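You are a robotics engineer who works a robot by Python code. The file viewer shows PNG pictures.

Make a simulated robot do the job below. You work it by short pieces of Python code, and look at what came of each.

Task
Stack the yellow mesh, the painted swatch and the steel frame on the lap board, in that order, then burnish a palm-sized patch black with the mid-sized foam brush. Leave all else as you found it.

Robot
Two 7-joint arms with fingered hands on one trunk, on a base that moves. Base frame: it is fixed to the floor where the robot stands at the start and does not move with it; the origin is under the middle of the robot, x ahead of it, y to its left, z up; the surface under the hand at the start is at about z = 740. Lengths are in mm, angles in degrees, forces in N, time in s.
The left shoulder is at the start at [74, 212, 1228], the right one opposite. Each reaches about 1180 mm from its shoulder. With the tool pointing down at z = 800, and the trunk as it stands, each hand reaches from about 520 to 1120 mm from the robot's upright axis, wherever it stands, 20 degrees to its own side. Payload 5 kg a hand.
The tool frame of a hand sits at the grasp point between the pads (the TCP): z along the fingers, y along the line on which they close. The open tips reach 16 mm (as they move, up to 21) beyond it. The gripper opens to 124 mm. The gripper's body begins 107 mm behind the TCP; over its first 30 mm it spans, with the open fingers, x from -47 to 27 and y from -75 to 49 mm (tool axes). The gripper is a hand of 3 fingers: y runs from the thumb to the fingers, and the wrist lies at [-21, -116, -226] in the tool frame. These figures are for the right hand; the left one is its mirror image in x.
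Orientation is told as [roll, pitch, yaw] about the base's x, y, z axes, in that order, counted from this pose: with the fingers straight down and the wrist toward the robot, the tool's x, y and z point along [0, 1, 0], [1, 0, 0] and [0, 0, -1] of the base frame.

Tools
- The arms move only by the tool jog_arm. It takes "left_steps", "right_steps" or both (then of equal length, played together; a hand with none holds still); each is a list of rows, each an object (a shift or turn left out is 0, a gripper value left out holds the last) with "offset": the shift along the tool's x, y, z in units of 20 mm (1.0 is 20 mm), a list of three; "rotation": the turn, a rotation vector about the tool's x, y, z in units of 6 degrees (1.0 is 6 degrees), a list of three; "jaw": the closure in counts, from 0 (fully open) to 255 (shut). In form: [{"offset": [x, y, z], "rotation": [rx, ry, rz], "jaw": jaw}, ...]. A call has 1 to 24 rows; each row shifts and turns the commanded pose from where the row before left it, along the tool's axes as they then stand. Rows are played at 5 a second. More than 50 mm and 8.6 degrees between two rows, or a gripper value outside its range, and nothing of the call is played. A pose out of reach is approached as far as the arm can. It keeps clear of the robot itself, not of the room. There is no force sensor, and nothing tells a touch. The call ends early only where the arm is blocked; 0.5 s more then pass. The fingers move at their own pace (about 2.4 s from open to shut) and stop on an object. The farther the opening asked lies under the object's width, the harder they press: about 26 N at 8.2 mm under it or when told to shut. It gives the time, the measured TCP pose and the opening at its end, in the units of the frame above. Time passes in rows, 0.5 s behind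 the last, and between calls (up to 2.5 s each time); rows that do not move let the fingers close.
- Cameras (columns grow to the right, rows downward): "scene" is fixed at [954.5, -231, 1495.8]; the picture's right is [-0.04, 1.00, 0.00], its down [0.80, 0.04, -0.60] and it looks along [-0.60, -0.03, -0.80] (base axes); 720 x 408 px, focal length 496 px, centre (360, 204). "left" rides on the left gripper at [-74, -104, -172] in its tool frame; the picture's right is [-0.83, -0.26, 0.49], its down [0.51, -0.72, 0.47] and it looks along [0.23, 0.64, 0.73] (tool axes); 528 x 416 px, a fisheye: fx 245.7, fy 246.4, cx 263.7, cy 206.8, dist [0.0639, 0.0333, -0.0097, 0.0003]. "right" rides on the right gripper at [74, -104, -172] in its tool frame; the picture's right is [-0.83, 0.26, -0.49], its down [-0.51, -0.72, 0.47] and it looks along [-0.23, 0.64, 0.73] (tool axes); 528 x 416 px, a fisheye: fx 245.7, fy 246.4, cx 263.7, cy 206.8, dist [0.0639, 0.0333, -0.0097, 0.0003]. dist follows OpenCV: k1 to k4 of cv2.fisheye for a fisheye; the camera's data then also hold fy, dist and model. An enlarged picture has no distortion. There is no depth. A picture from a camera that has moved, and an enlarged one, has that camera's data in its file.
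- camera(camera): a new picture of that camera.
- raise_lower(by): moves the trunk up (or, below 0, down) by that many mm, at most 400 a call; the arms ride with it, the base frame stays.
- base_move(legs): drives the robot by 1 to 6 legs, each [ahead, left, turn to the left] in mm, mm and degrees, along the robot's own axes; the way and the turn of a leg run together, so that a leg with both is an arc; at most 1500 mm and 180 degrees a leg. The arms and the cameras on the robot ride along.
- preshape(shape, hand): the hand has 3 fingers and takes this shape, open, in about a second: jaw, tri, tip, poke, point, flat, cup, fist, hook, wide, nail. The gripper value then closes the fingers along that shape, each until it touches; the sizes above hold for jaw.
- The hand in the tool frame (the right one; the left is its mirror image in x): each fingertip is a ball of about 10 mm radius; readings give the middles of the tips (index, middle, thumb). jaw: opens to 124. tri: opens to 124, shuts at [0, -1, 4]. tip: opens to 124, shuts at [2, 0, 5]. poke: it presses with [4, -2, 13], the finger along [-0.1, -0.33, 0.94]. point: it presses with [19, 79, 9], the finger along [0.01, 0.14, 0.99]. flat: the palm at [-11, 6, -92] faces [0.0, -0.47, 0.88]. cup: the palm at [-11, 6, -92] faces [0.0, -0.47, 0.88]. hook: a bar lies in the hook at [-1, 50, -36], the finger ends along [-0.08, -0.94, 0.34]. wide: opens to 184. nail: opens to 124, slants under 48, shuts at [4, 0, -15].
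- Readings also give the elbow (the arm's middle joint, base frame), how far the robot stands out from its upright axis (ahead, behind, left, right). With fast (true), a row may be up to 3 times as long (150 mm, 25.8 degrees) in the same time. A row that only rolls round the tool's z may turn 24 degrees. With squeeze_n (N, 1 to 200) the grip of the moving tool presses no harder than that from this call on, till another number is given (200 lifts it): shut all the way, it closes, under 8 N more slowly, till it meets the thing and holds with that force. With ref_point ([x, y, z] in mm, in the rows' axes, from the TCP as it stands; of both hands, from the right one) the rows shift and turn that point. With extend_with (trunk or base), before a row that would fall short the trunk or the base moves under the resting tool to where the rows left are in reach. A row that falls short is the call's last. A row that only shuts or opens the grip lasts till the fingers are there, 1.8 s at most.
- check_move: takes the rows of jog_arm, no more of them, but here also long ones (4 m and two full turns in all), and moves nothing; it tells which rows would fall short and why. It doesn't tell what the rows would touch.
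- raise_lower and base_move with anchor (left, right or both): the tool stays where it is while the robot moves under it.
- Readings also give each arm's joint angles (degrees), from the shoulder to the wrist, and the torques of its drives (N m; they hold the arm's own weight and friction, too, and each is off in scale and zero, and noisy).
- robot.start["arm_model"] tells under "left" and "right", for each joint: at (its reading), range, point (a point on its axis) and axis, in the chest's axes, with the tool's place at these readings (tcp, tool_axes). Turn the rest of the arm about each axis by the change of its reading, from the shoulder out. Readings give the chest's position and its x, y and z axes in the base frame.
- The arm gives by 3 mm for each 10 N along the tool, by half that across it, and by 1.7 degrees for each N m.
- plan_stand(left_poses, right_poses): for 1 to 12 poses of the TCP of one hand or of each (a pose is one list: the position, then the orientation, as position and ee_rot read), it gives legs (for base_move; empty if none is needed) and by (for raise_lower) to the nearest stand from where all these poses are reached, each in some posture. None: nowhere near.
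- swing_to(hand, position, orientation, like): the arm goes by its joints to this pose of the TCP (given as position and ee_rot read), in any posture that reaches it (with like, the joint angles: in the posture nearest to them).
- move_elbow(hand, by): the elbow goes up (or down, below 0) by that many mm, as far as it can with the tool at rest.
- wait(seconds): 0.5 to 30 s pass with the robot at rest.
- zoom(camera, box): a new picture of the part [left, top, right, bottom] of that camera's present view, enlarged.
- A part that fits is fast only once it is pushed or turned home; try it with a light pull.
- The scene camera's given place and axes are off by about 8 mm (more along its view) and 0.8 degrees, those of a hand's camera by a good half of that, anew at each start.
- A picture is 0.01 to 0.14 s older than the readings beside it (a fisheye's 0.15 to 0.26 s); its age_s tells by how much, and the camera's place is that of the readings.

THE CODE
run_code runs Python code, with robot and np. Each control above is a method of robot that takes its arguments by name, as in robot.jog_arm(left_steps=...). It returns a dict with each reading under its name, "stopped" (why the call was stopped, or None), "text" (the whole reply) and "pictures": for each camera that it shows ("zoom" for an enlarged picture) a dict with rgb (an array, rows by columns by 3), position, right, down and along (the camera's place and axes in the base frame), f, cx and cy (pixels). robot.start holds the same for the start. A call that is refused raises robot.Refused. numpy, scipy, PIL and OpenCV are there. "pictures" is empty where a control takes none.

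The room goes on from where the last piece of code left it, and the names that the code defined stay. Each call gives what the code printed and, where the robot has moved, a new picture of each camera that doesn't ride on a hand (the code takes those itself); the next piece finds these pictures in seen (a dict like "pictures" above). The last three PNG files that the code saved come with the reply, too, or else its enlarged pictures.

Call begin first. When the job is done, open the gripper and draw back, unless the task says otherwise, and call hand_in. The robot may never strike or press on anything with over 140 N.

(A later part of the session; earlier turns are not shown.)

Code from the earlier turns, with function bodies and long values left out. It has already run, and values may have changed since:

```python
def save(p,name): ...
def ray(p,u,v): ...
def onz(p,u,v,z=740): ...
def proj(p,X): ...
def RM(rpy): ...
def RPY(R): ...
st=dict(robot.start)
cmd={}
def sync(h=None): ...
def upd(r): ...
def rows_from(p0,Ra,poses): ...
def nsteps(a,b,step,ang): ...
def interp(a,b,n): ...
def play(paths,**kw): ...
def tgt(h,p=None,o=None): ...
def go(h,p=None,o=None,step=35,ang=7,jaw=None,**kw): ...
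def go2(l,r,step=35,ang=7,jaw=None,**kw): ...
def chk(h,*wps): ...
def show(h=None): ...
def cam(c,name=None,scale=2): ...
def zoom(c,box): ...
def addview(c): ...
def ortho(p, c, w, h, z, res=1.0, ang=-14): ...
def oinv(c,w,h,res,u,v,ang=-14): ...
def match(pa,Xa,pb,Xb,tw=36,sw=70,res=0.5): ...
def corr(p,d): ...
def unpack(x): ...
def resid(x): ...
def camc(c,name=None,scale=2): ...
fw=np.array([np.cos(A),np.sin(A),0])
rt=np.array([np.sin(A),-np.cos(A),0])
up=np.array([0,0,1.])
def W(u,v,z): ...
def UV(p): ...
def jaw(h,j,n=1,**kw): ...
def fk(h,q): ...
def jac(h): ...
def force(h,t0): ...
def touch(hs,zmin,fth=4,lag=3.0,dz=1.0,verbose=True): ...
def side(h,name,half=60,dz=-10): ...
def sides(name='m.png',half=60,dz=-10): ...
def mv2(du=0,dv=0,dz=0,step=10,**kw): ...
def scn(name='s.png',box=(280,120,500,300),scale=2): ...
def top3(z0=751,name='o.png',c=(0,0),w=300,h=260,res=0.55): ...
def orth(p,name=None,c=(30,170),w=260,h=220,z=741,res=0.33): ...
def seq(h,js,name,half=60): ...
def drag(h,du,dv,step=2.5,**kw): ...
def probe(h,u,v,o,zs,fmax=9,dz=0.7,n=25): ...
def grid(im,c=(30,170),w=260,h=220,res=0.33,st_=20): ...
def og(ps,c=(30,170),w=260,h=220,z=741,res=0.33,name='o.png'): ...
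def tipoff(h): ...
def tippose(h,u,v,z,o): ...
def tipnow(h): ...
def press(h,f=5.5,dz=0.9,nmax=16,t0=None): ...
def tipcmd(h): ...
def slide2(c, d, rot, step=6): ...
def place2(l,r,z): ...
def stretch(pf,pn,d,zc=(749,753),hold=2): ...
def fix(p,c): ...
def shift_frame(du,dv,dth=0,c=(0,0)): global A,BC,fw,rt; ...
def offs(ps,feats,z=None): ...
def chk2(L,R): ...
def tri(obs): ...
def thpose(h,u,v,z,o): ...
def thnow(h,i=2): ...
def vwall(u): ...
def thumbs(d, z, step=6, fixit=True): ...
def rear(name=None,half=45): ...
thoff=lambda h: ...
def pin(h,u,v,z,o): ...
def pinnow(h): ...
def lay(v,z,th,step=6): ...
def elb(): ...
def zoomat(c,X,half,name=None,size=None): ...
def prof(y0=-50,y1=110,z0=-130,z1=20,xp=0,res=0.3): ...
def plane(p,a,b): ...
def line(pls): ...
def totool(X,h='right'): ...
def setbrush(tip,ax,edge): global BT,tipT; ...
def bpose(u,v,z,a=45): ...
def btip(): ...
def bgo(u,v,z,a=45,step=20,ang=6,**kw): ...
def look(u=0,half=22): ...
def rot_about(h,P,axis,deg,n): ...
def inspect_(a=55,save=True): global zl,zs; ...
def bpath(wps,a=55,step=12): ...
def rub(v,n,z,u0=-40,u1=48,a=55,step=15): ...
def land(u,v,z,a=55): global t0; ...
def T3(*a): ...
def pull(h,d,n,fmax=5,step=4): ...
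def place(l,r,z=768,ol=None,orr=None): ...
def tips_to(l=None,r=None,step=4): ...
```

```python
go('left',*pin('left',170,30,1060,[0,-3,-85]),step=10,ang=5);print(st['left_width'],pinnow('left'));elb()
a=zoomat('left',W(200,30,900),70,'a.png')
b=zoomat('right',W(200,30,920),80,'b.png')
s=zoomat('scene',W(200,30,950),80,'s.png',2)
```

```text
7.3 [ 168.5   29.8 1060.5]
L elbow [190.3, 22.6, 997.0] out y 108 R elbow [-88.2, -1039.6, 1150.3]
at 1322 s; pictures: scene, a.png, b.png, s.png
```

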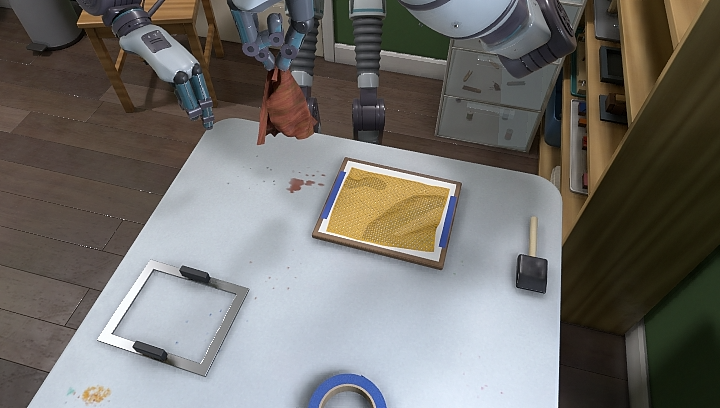

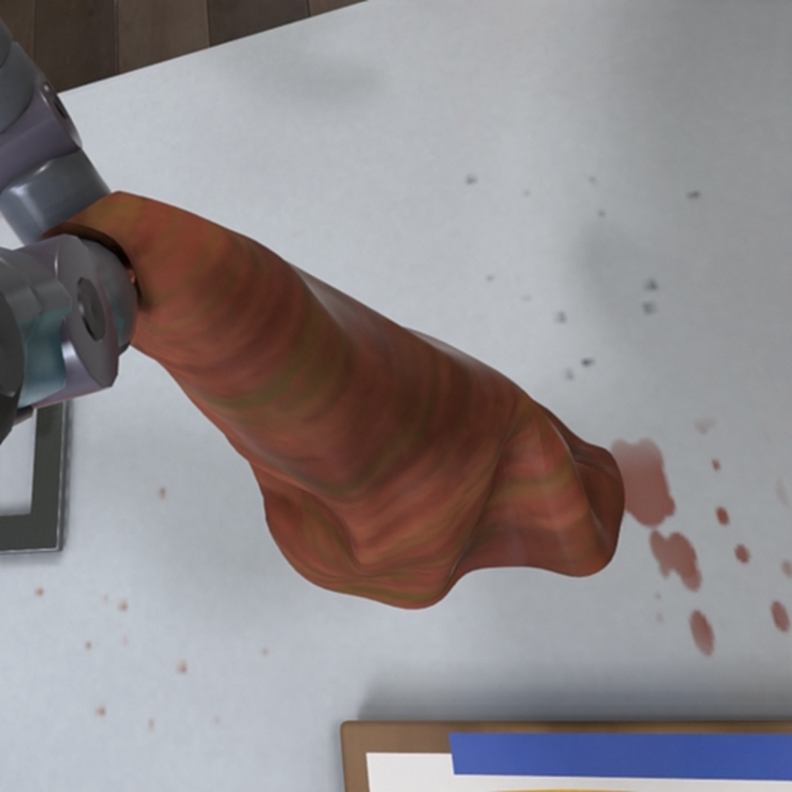

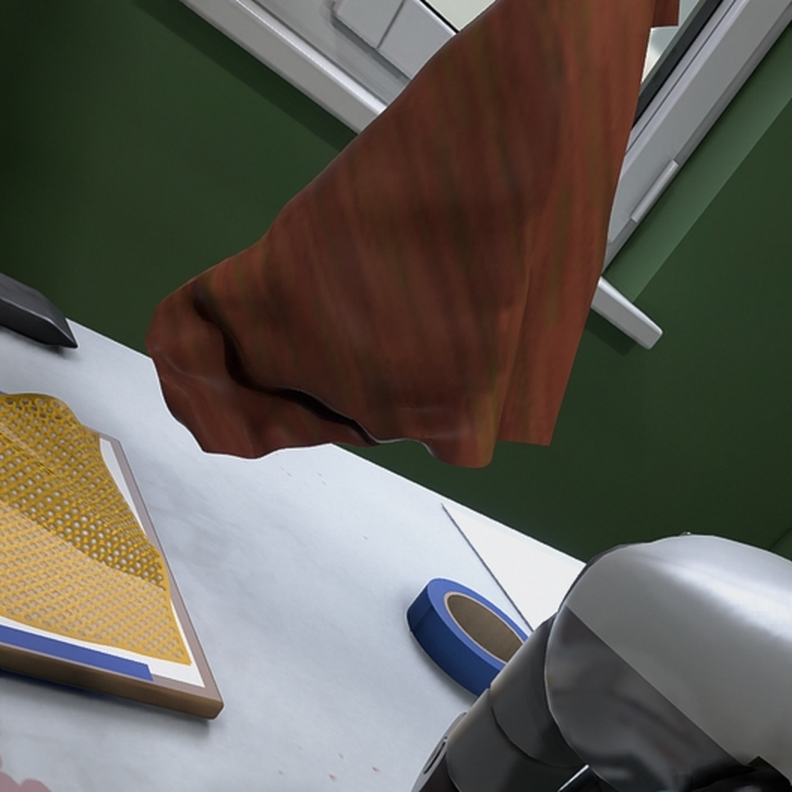

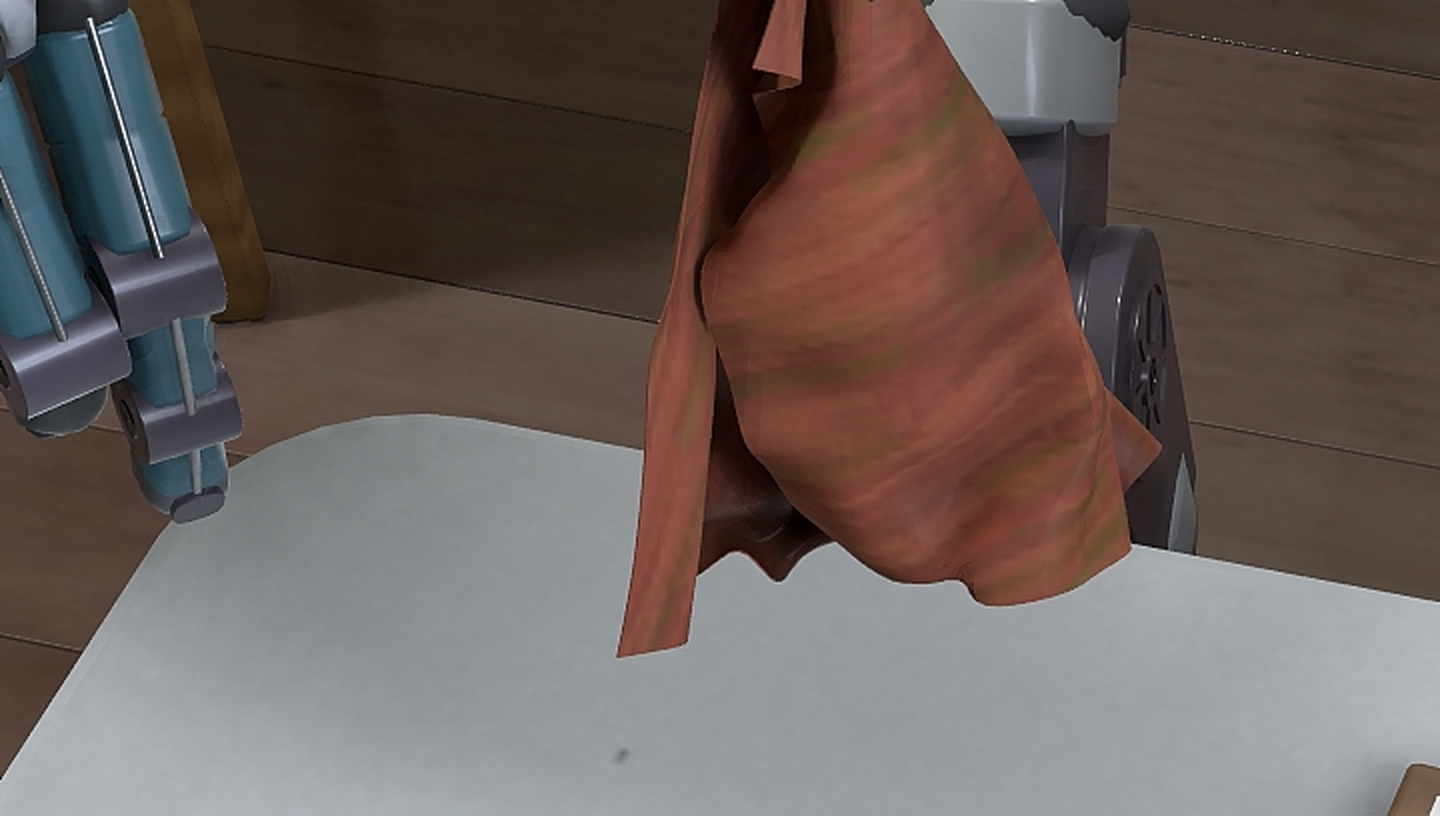

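```python
NL=T3((b,(551,445),1.5),(s,(617,657),2))
T3((b,(497,441),1.5),(s,(688,643),2))
for o in ([60,0,10],[70,0,10],[60,0,25],[70,0,25],[80,0,20],[60,0,40]):
    print(o,chk('right',pin('right',NL[0]+60,NL[1],NL[2]+20,o),pin('right',NL[0],NL[1],NL[2]+10,o))[:400])
```

```text
[195.7  88.  944.3] [0.9, 0.9]
[189.9  73.7 935.5] [0.6, 0.6]
[60, 0, 10] every row is in reach
right fingertips at the last pose, as now bent (base frame): [[456.0, -414.0, 953.0], [436.0, -480.0, 972.0], [402.0, -425.0, 953.0]]
[70, 0, 10] every row is in reach
right fingertips at the last pose, as now bent (base frame): [[456.0, -415.0, 954.0], [437.0, -482.0, 962.0], [402.0, -425.0, 953.0]]
[60, 0, 25] every row is in reach
right fingertips at the last pose, as now bent (base frame): [[454.0, -408.0, 954.0], [452.0, -476.0, 973.0], [405.0, -432.0, 953.0]]
[70, 0, 25] every row is in reach
right fingertips at the last pose, as now bent (base frame): [[454.0, -408.0, 953.0], [453.0, -478.0, 962.0], [405.0, -432.0, 953.0]]
[80, 0, 20] every row is in reach
right fingertips at the last pose, as now bent (base frame): [[455.0, -410.0, 953.0], [448.0, -481.0, 950.0], [404.0, -430.0, 952.0]]
[60, 0, 40] every row is in reach
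right fingertips at the last pose, as now bent (base frame): [[451.0, -402.0, 954.0], [466.0, -468.0, 973.0], [409.0, -438.0, 953.0]]
at 1323 s; pictures: scene
```

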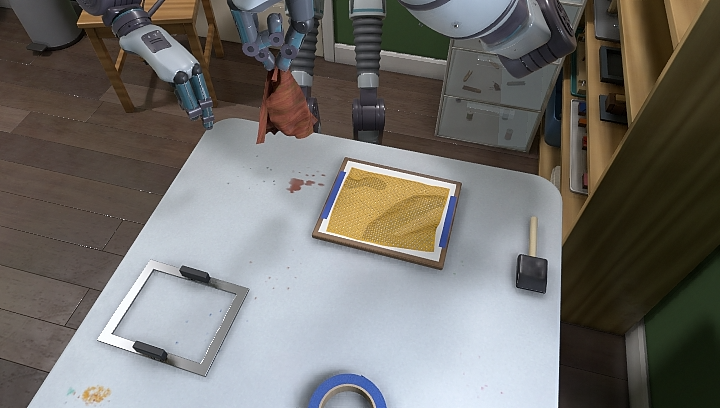

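```python
b0=b;s0=s
go('right',*pin('right',340,60,950,[35,-5,35]),step=25,ang=7)
go('right',*pin('right',290,90,970,[60,0,25]),step=20,ang=6);elb()
b=zoomat('right',W(195,80,950),70,'b.png')
s=zoomat('scene',W(210,70,960),80,'s.png',2)
a=zoomat('left',W(200,70,950),90,'a.png')
```

```text
L elbow [191.6, 25.0, 998.1] out y 109 R elbow [19.6, -989.4, 1095.6]
at 1326 s; pictures: scene, b.png, s.png, a.png
```

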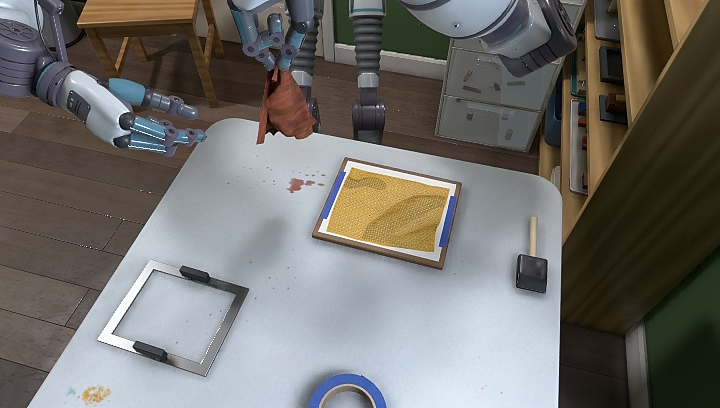

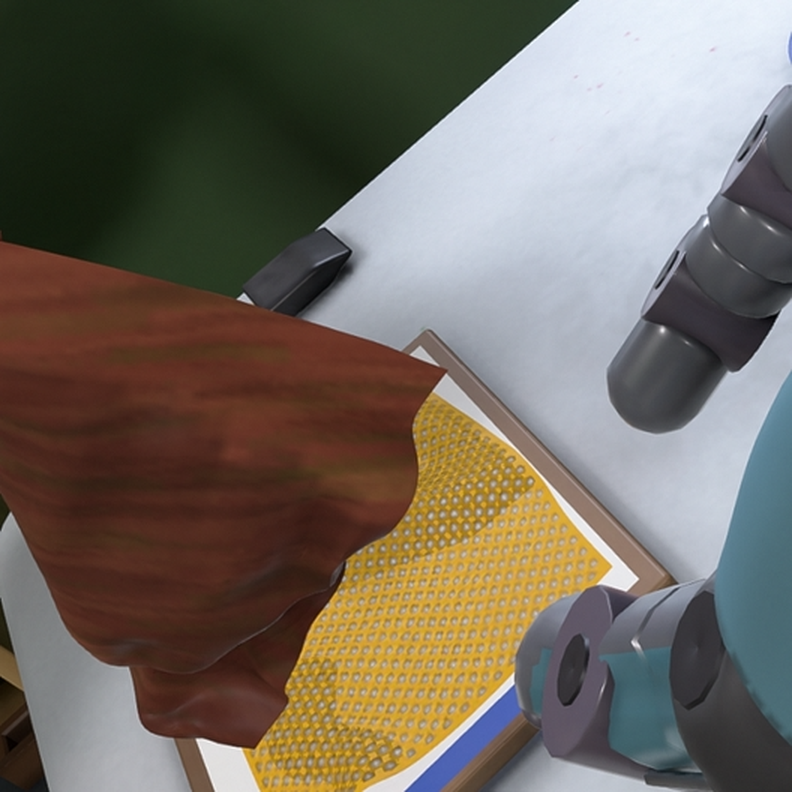

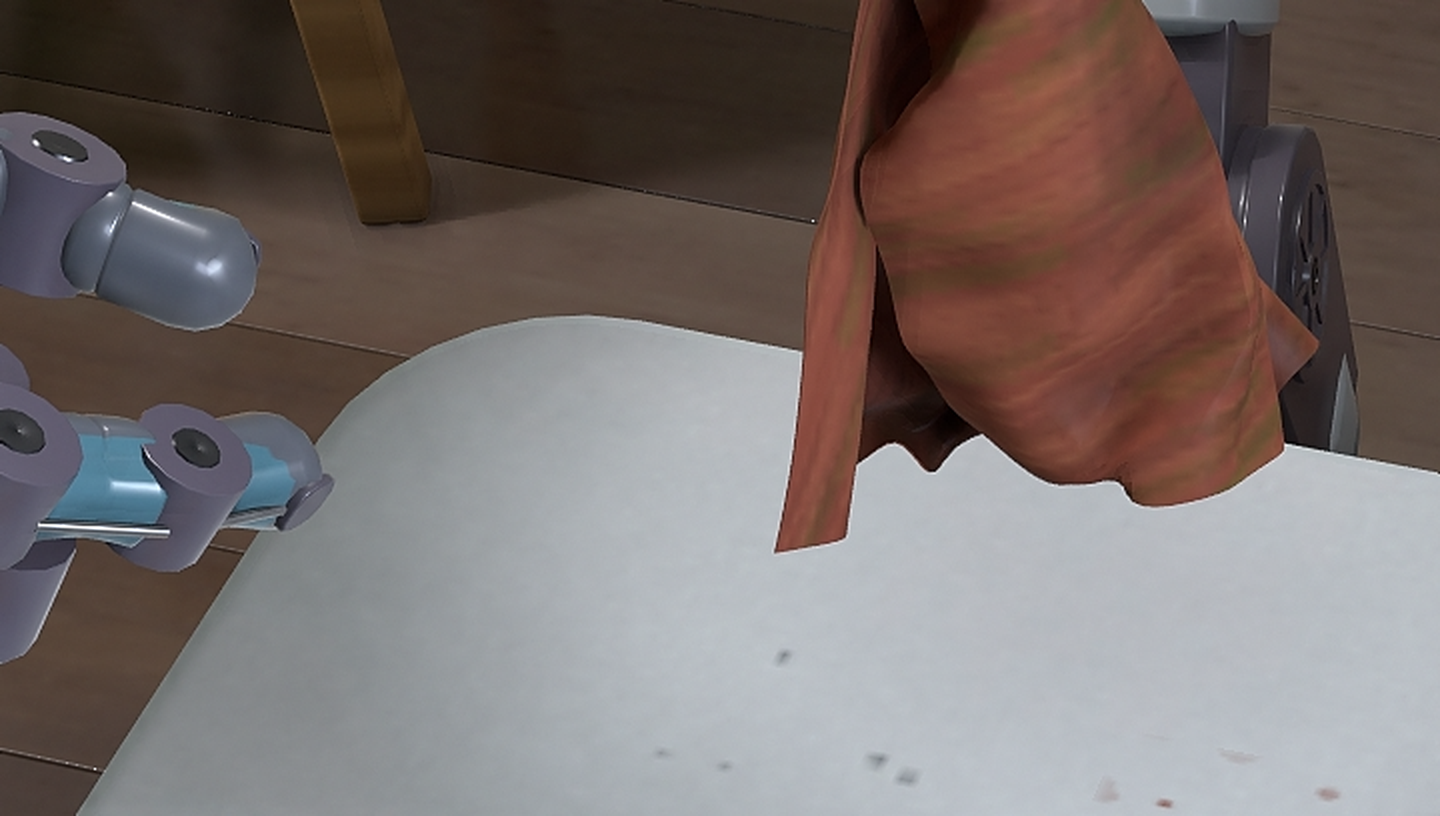

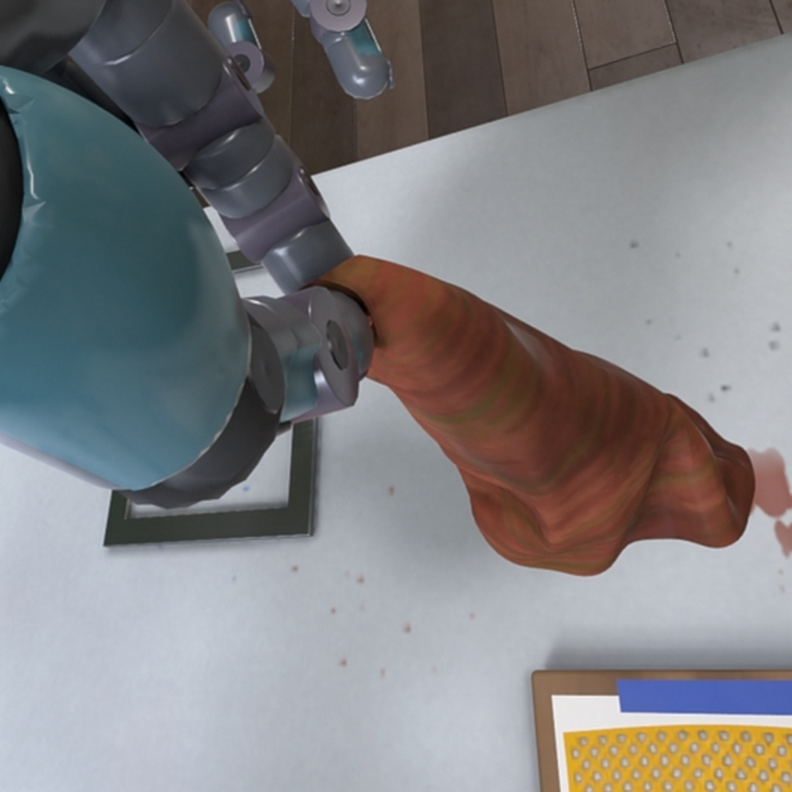

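```python
T3((b,(447,371),1.5),(b0,(551,445),1.5))
T3((b,(447,371),1.5),(s,(775,552),2))
T3((b,(447,371),1.5),(b0,(551,445),1.5),(s,(775,552),2))
print('notch');T3((b,(414,428),1.5),(s,(846,538),2));T3((b,(414,428),1.5),(b0,(497,441),1.5))
print('bulge');T3((b,(412,505),1.5),(b0,(485,467),1.5))
R=RM(st['right_ee_rot']);P=np.array(st['right_position'])
for t in st['right_fingertips']:
    X=P+R@np.array(t);print(UV(X),proj(s,X)[0]*2,proj(b,X)[0]*1.5)
print(st['left_position'],pinnow('left'))
```

```text
[197.2  86.7 945.3] [1.2, 1.2]
[195.7  86.5 945.3] [0.3, 0.3]
[196.4  86.8 945. ] [1.0, 1.4, 0.5]
notch
[190.7  71.5 935.6] [0.3, 0.3]
[192.5  71.6 936.5] [0.6, 0.6]
bulge
[208.7  60.  932.1] [0.7, 0.7]
[275.5 111.5 969.4] [249.9 456.1] [652.9 384.9]
[342.3 125.4 988. ] [-186.1  351.6] [926.9 448.8]
[309.8  69.9 968.6] [187.8 258.1] [575.4 666.7]
[380.6, -377.1, 1066.1] [ 169.3   31.  1060.1]
at 1326 s; pictures: none, as the robot has not moved
```

```python
OR=[60,0,63];Rr=RM(OR)
G=np.array([193.0,77.0,949.5])
def pinb(h,G,o,back=0,dy=0,dx=0):
    p,R=pin(h,*G,o);return (p-back*R[:,2]+dy*R[:,1]+dx*R[:,0],R)
print(chk('right',pin('right',270,120,975,[60,0,45]),pinb('right',G,OR,45),pinb('right',G,OR,0)))
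go('right',*pin('right',270,120,975,[60,0,45]),step=15,ang=6,jaw=200)
go('right',*pinb('right',G,OR,40),step=12,ang=6);elb();print(pinnow('right'),st['right_width'],pinnow('left'))
b=zoomat('right',W(*G),55,'b.png')
s=zoomat('scene',W(*G),55,'s.png',2)
```

```text
every row is in reach
right fingertips at the last pose, as now bent (base frame): [[432.0, -389.0, 949.0], [472.0, -445.0, 968.0], [408.0, -439.0, 948.0]]
L elbow [193.8, 25.9, 999.8] out y 109 R elbow [189.0, -829.0, 1067.2]
[202.6 111.7 968.6] 26.6 [ 169.3   30.8 1060.1]
at 1330 s; pictures: scene, b.png, s.png
```

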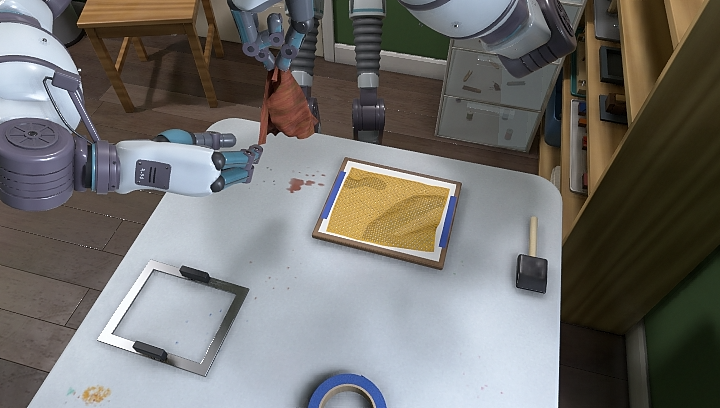

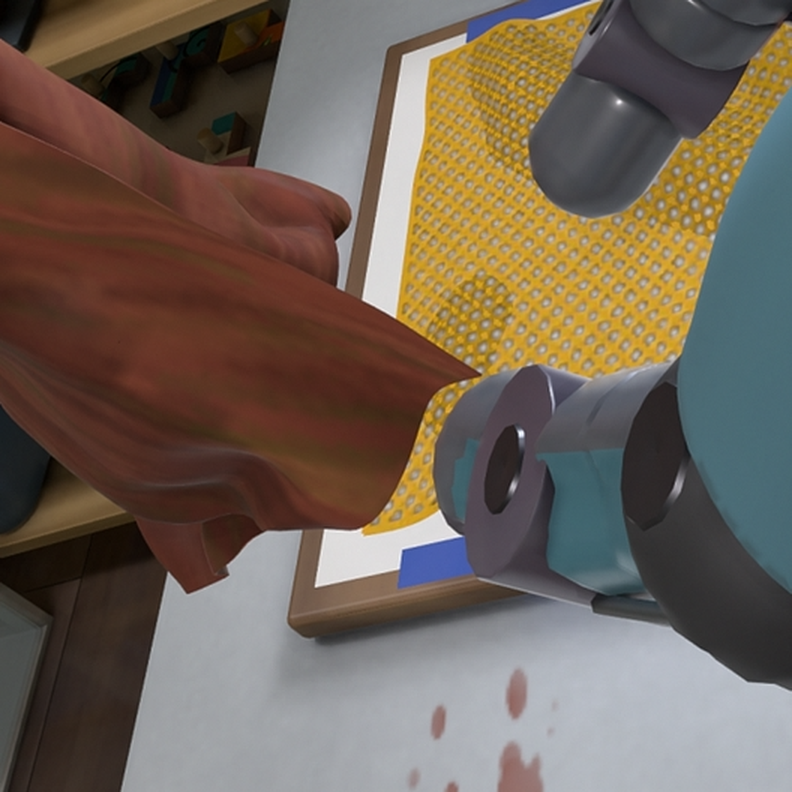

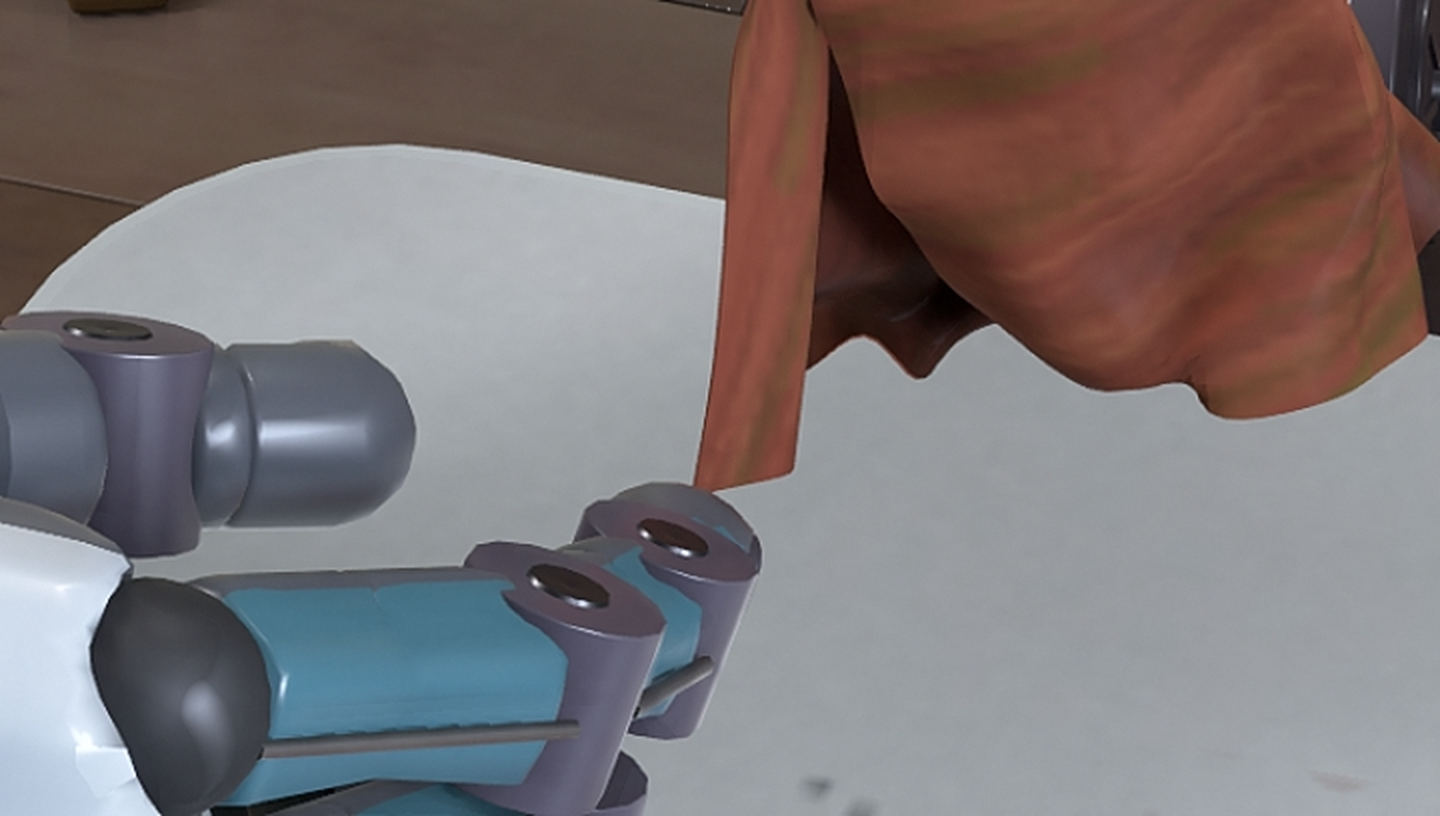

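```python
X=T3((b,(482,375),1.5),(b0,(551,445),1.5),(s0,(617,657),2))
R=RM(st['right_ee_rot']);P=np.array(st['right_position'])
print('corner tool',R.T@(W(*X)-P), 'notch',R.T@(W(191.5,71.5,936)-P),'bulge',R.T@(W(208.7,60,932)-P))
print(proj(b,W(191.5,71.5,936))*1.5,proj(b,W(196.4,86.8,945))*1.5)
go('right',*pinb('right',G,OR,15,-1.5),step=8);print(pinnow('right'))
b=zoomat('right',W(*G),45,'b.png')
s=zoomat('scene',W(*G),45,'s.png',2)
```

```text
[195.4  88.  944.6] [0.6, 1.2, 0.7]
corner tool [-8.3  1.7 39.4] notch [-7.2  1.7 58.4] bulge [ -7.1 -17.7  66.7]
[[423.8 405.9]] [[475.6 384. ]]
[198.1  90.  955.6]
at 1331 s; pictures: scene, b.png, s.png
```

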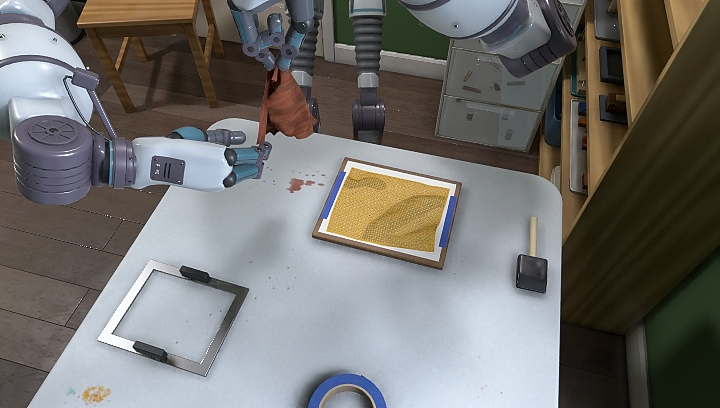

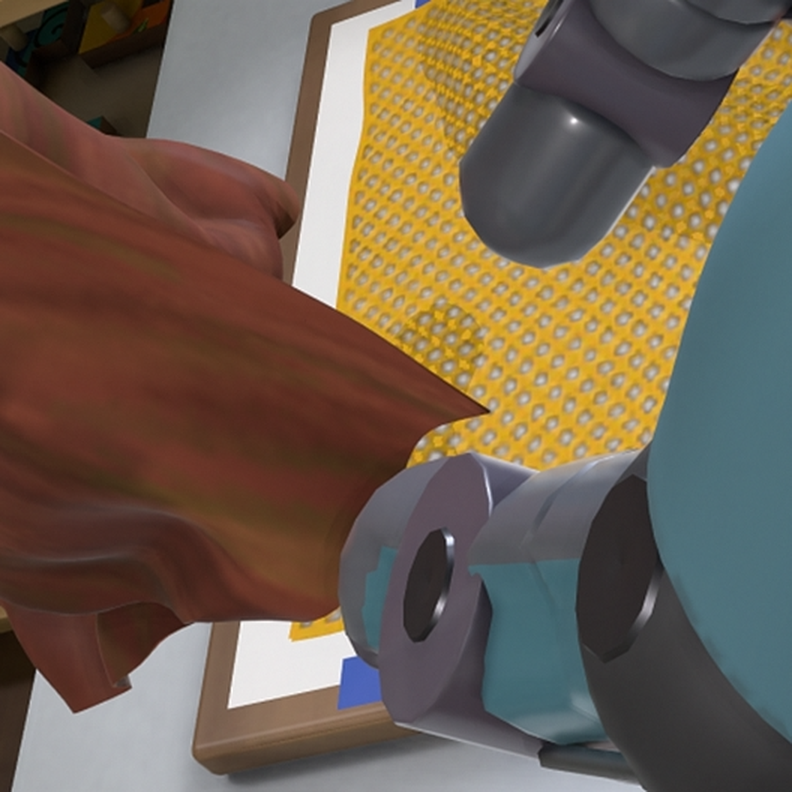

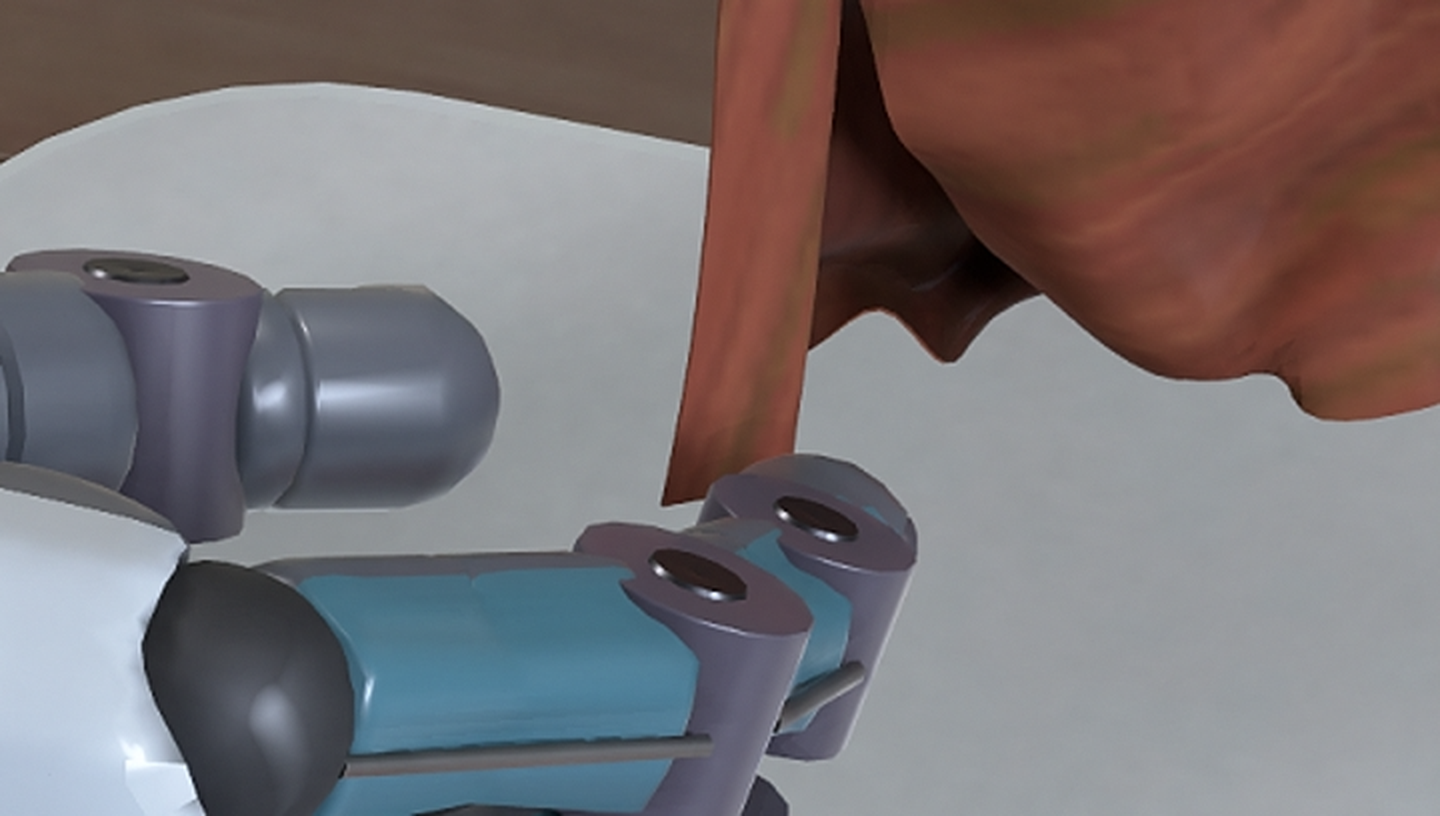

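```python
go('right',*pinb('right',G,OR,-4,0.5,0.5),step=5);print(pinnow('right'))
a=zoomat('right',W(*G),45,'a.png')
jaw('right',222,squeeze_n=13);jaw('right',238);jaw('right',255,2);print(st['right_width'])
b=zoomat('right',W(*G),45,'b.png')
s=zoomat('scene',W(*G),45,'s.png',2)
```

```text
[193.8  74.1 946.8]
0.2
at 1336 s; pictures: scene, a.png, b.png, s.png
```

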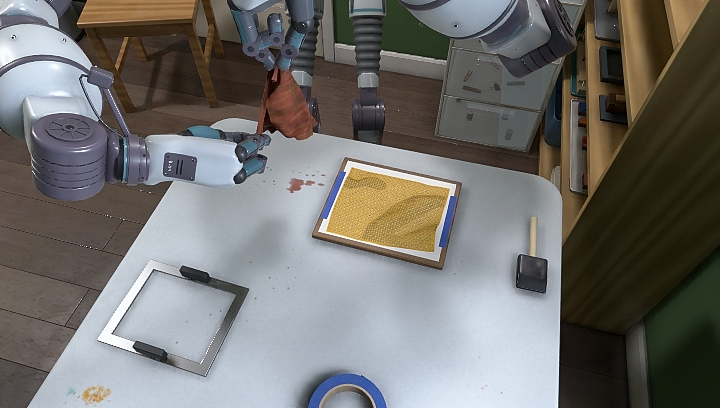

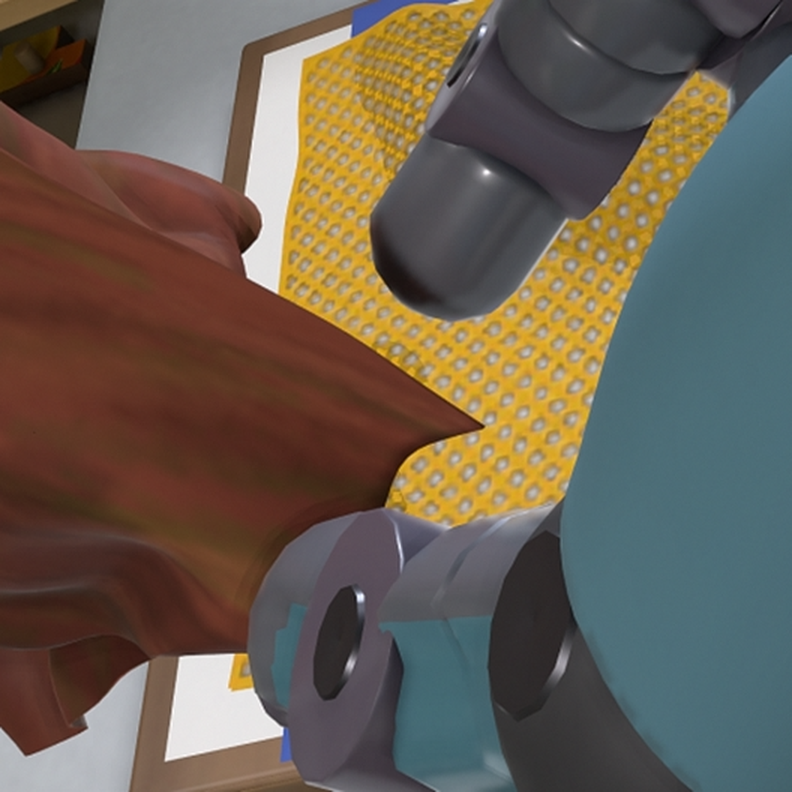

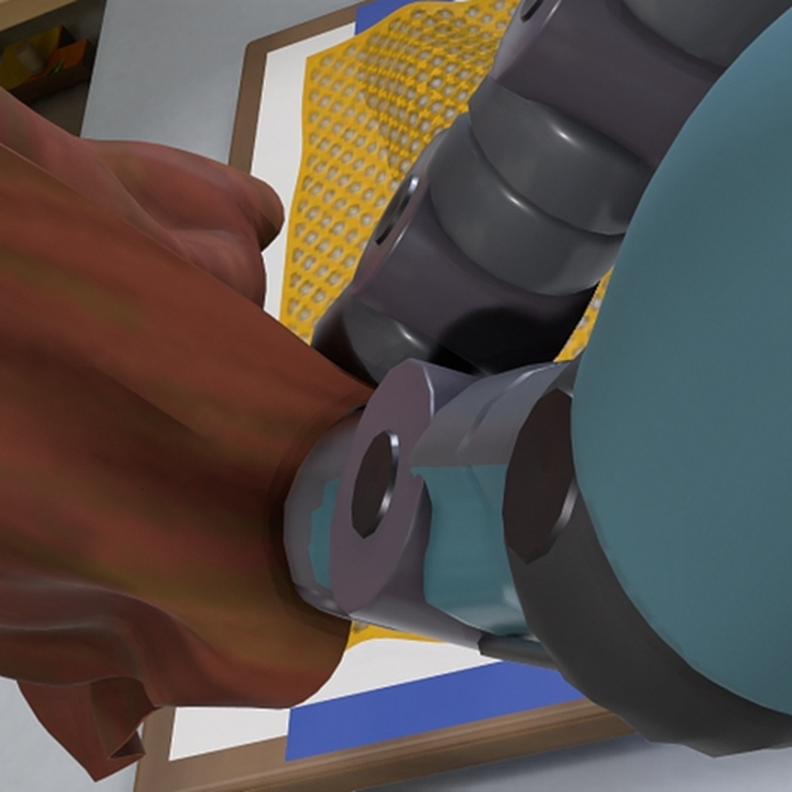

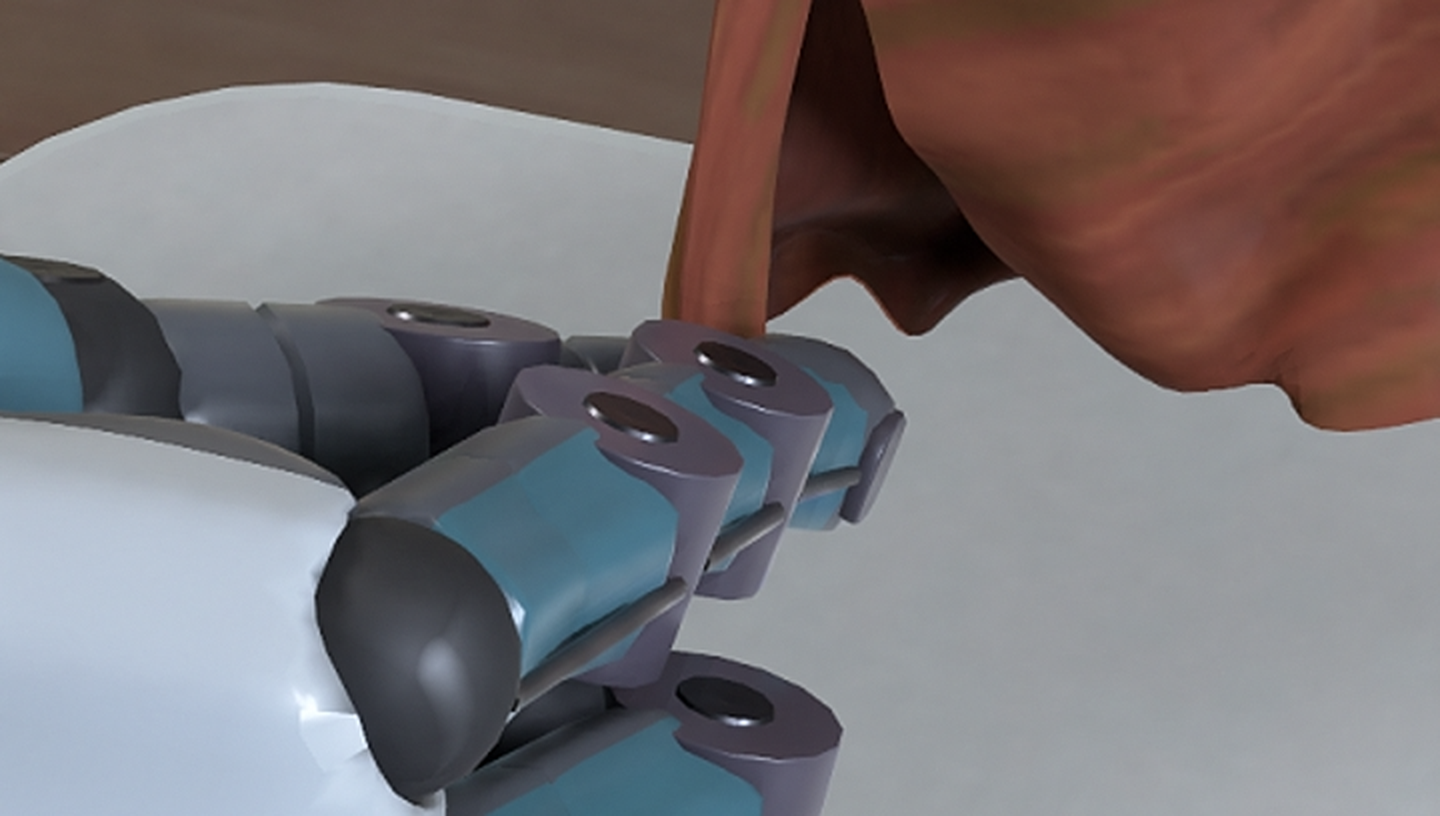

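```python
go('right',*pinb('right',G,OR,22,0,6),step=6);print(pinnow('right'),st['right_width'])
b=zoomat('right',W(*pinnow('right')),55,'b.png')
s=zoomat('scene',W(*G),70,'s.png',2)
```

```text
[198.3  93.9 964.6] 0.2
at 1341 s; pictures: scene, b.png, s.png
```

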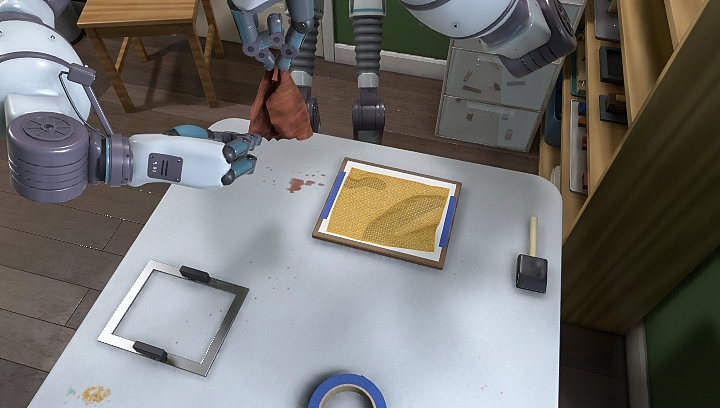

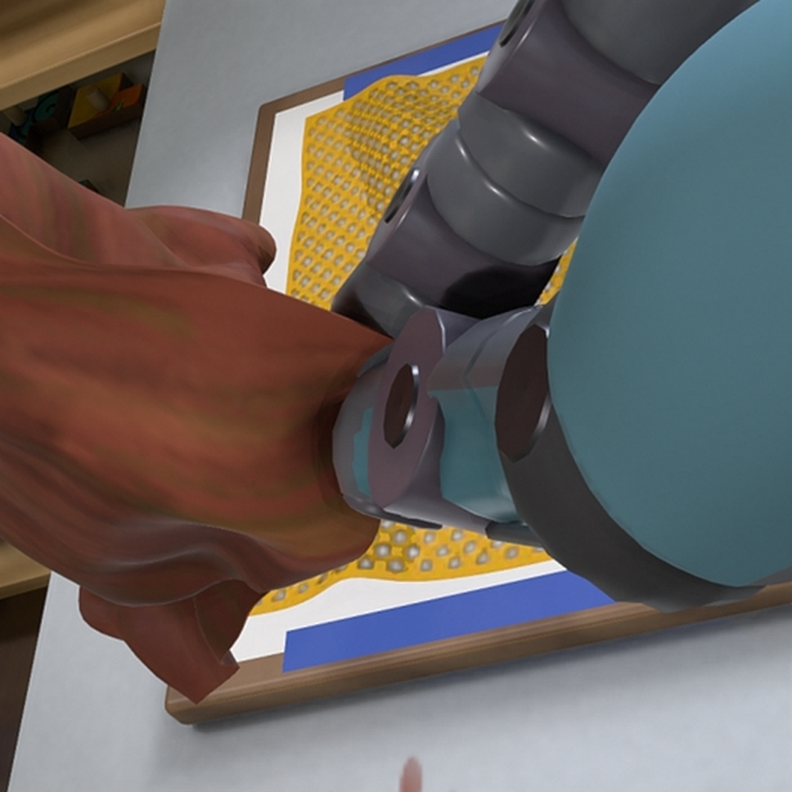

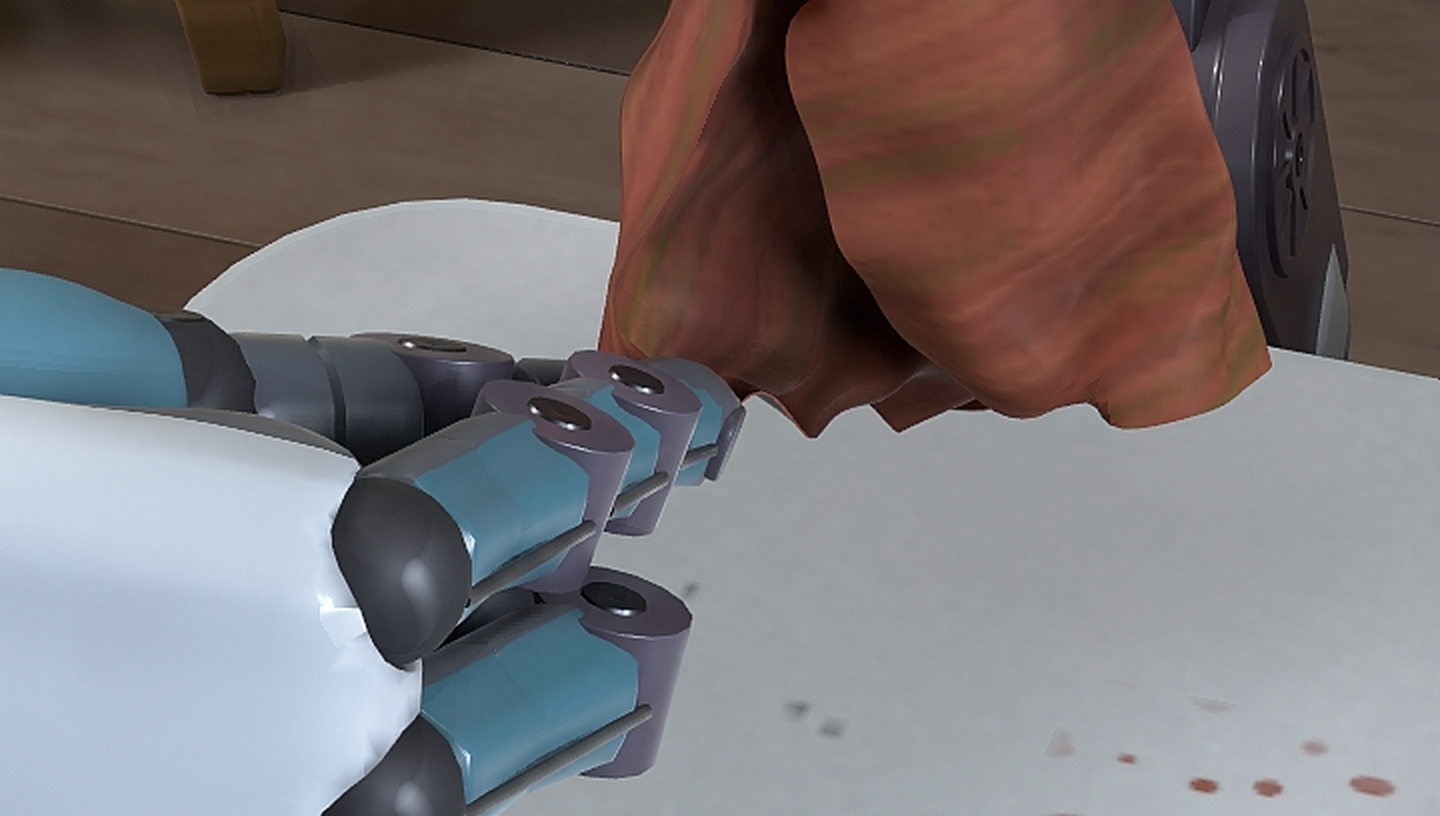

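```python
def both(l,ol,r,orr,**kw):
    kw.setdefault('step',12);kw.setdefault('ang',5)
    x=go2(pin('left',*l,ol),pin('right',*r,orr),**kw)
    d=pinnow('right')-pinnow('left')
    print(pinnow('left'),pinnow('right'),'dist %.0f'%np.linalg.norm(d),st['left_width'],st['right_width'],x['stopped'] if isinstance(x,dict) else x)
both((160,30,1050),[0,-4,-72],(228,75,965),[48,0,42])
both((150,30,1030),[0,-5,-60],(255,48,980),[25,-3,26])
both((140,30,1010),[0,-6,-48],(260,30,1010),[0,-6,14]);elb()
a=zoomat('left',W(200,30,950),100,'a.png')
b=zoomat('right',W(200,30,950),100,'b.png')
s=zoomat('scene',W(200,30,950),90,'s.png',2)
```

```text
[ 158.1   29.1 1050.5] [229.5  75.3 962.6] dist 122 7.3 0.2 True
[ 148.9   31.  1031. ] [256.   47.7 979. ] dist 120 7.3 0.2 True
[ 138.3   30.9 1010.4] [ 261.4   30.6 1006.2] dist 123 7.3 0.2 True
L elbow [133.1, 65.4, 950.3] out y 154 R elbow [113.4, -949.4, 1179.0]
at 1348 s; pictures: scene, a.png, b.png, s.png
```

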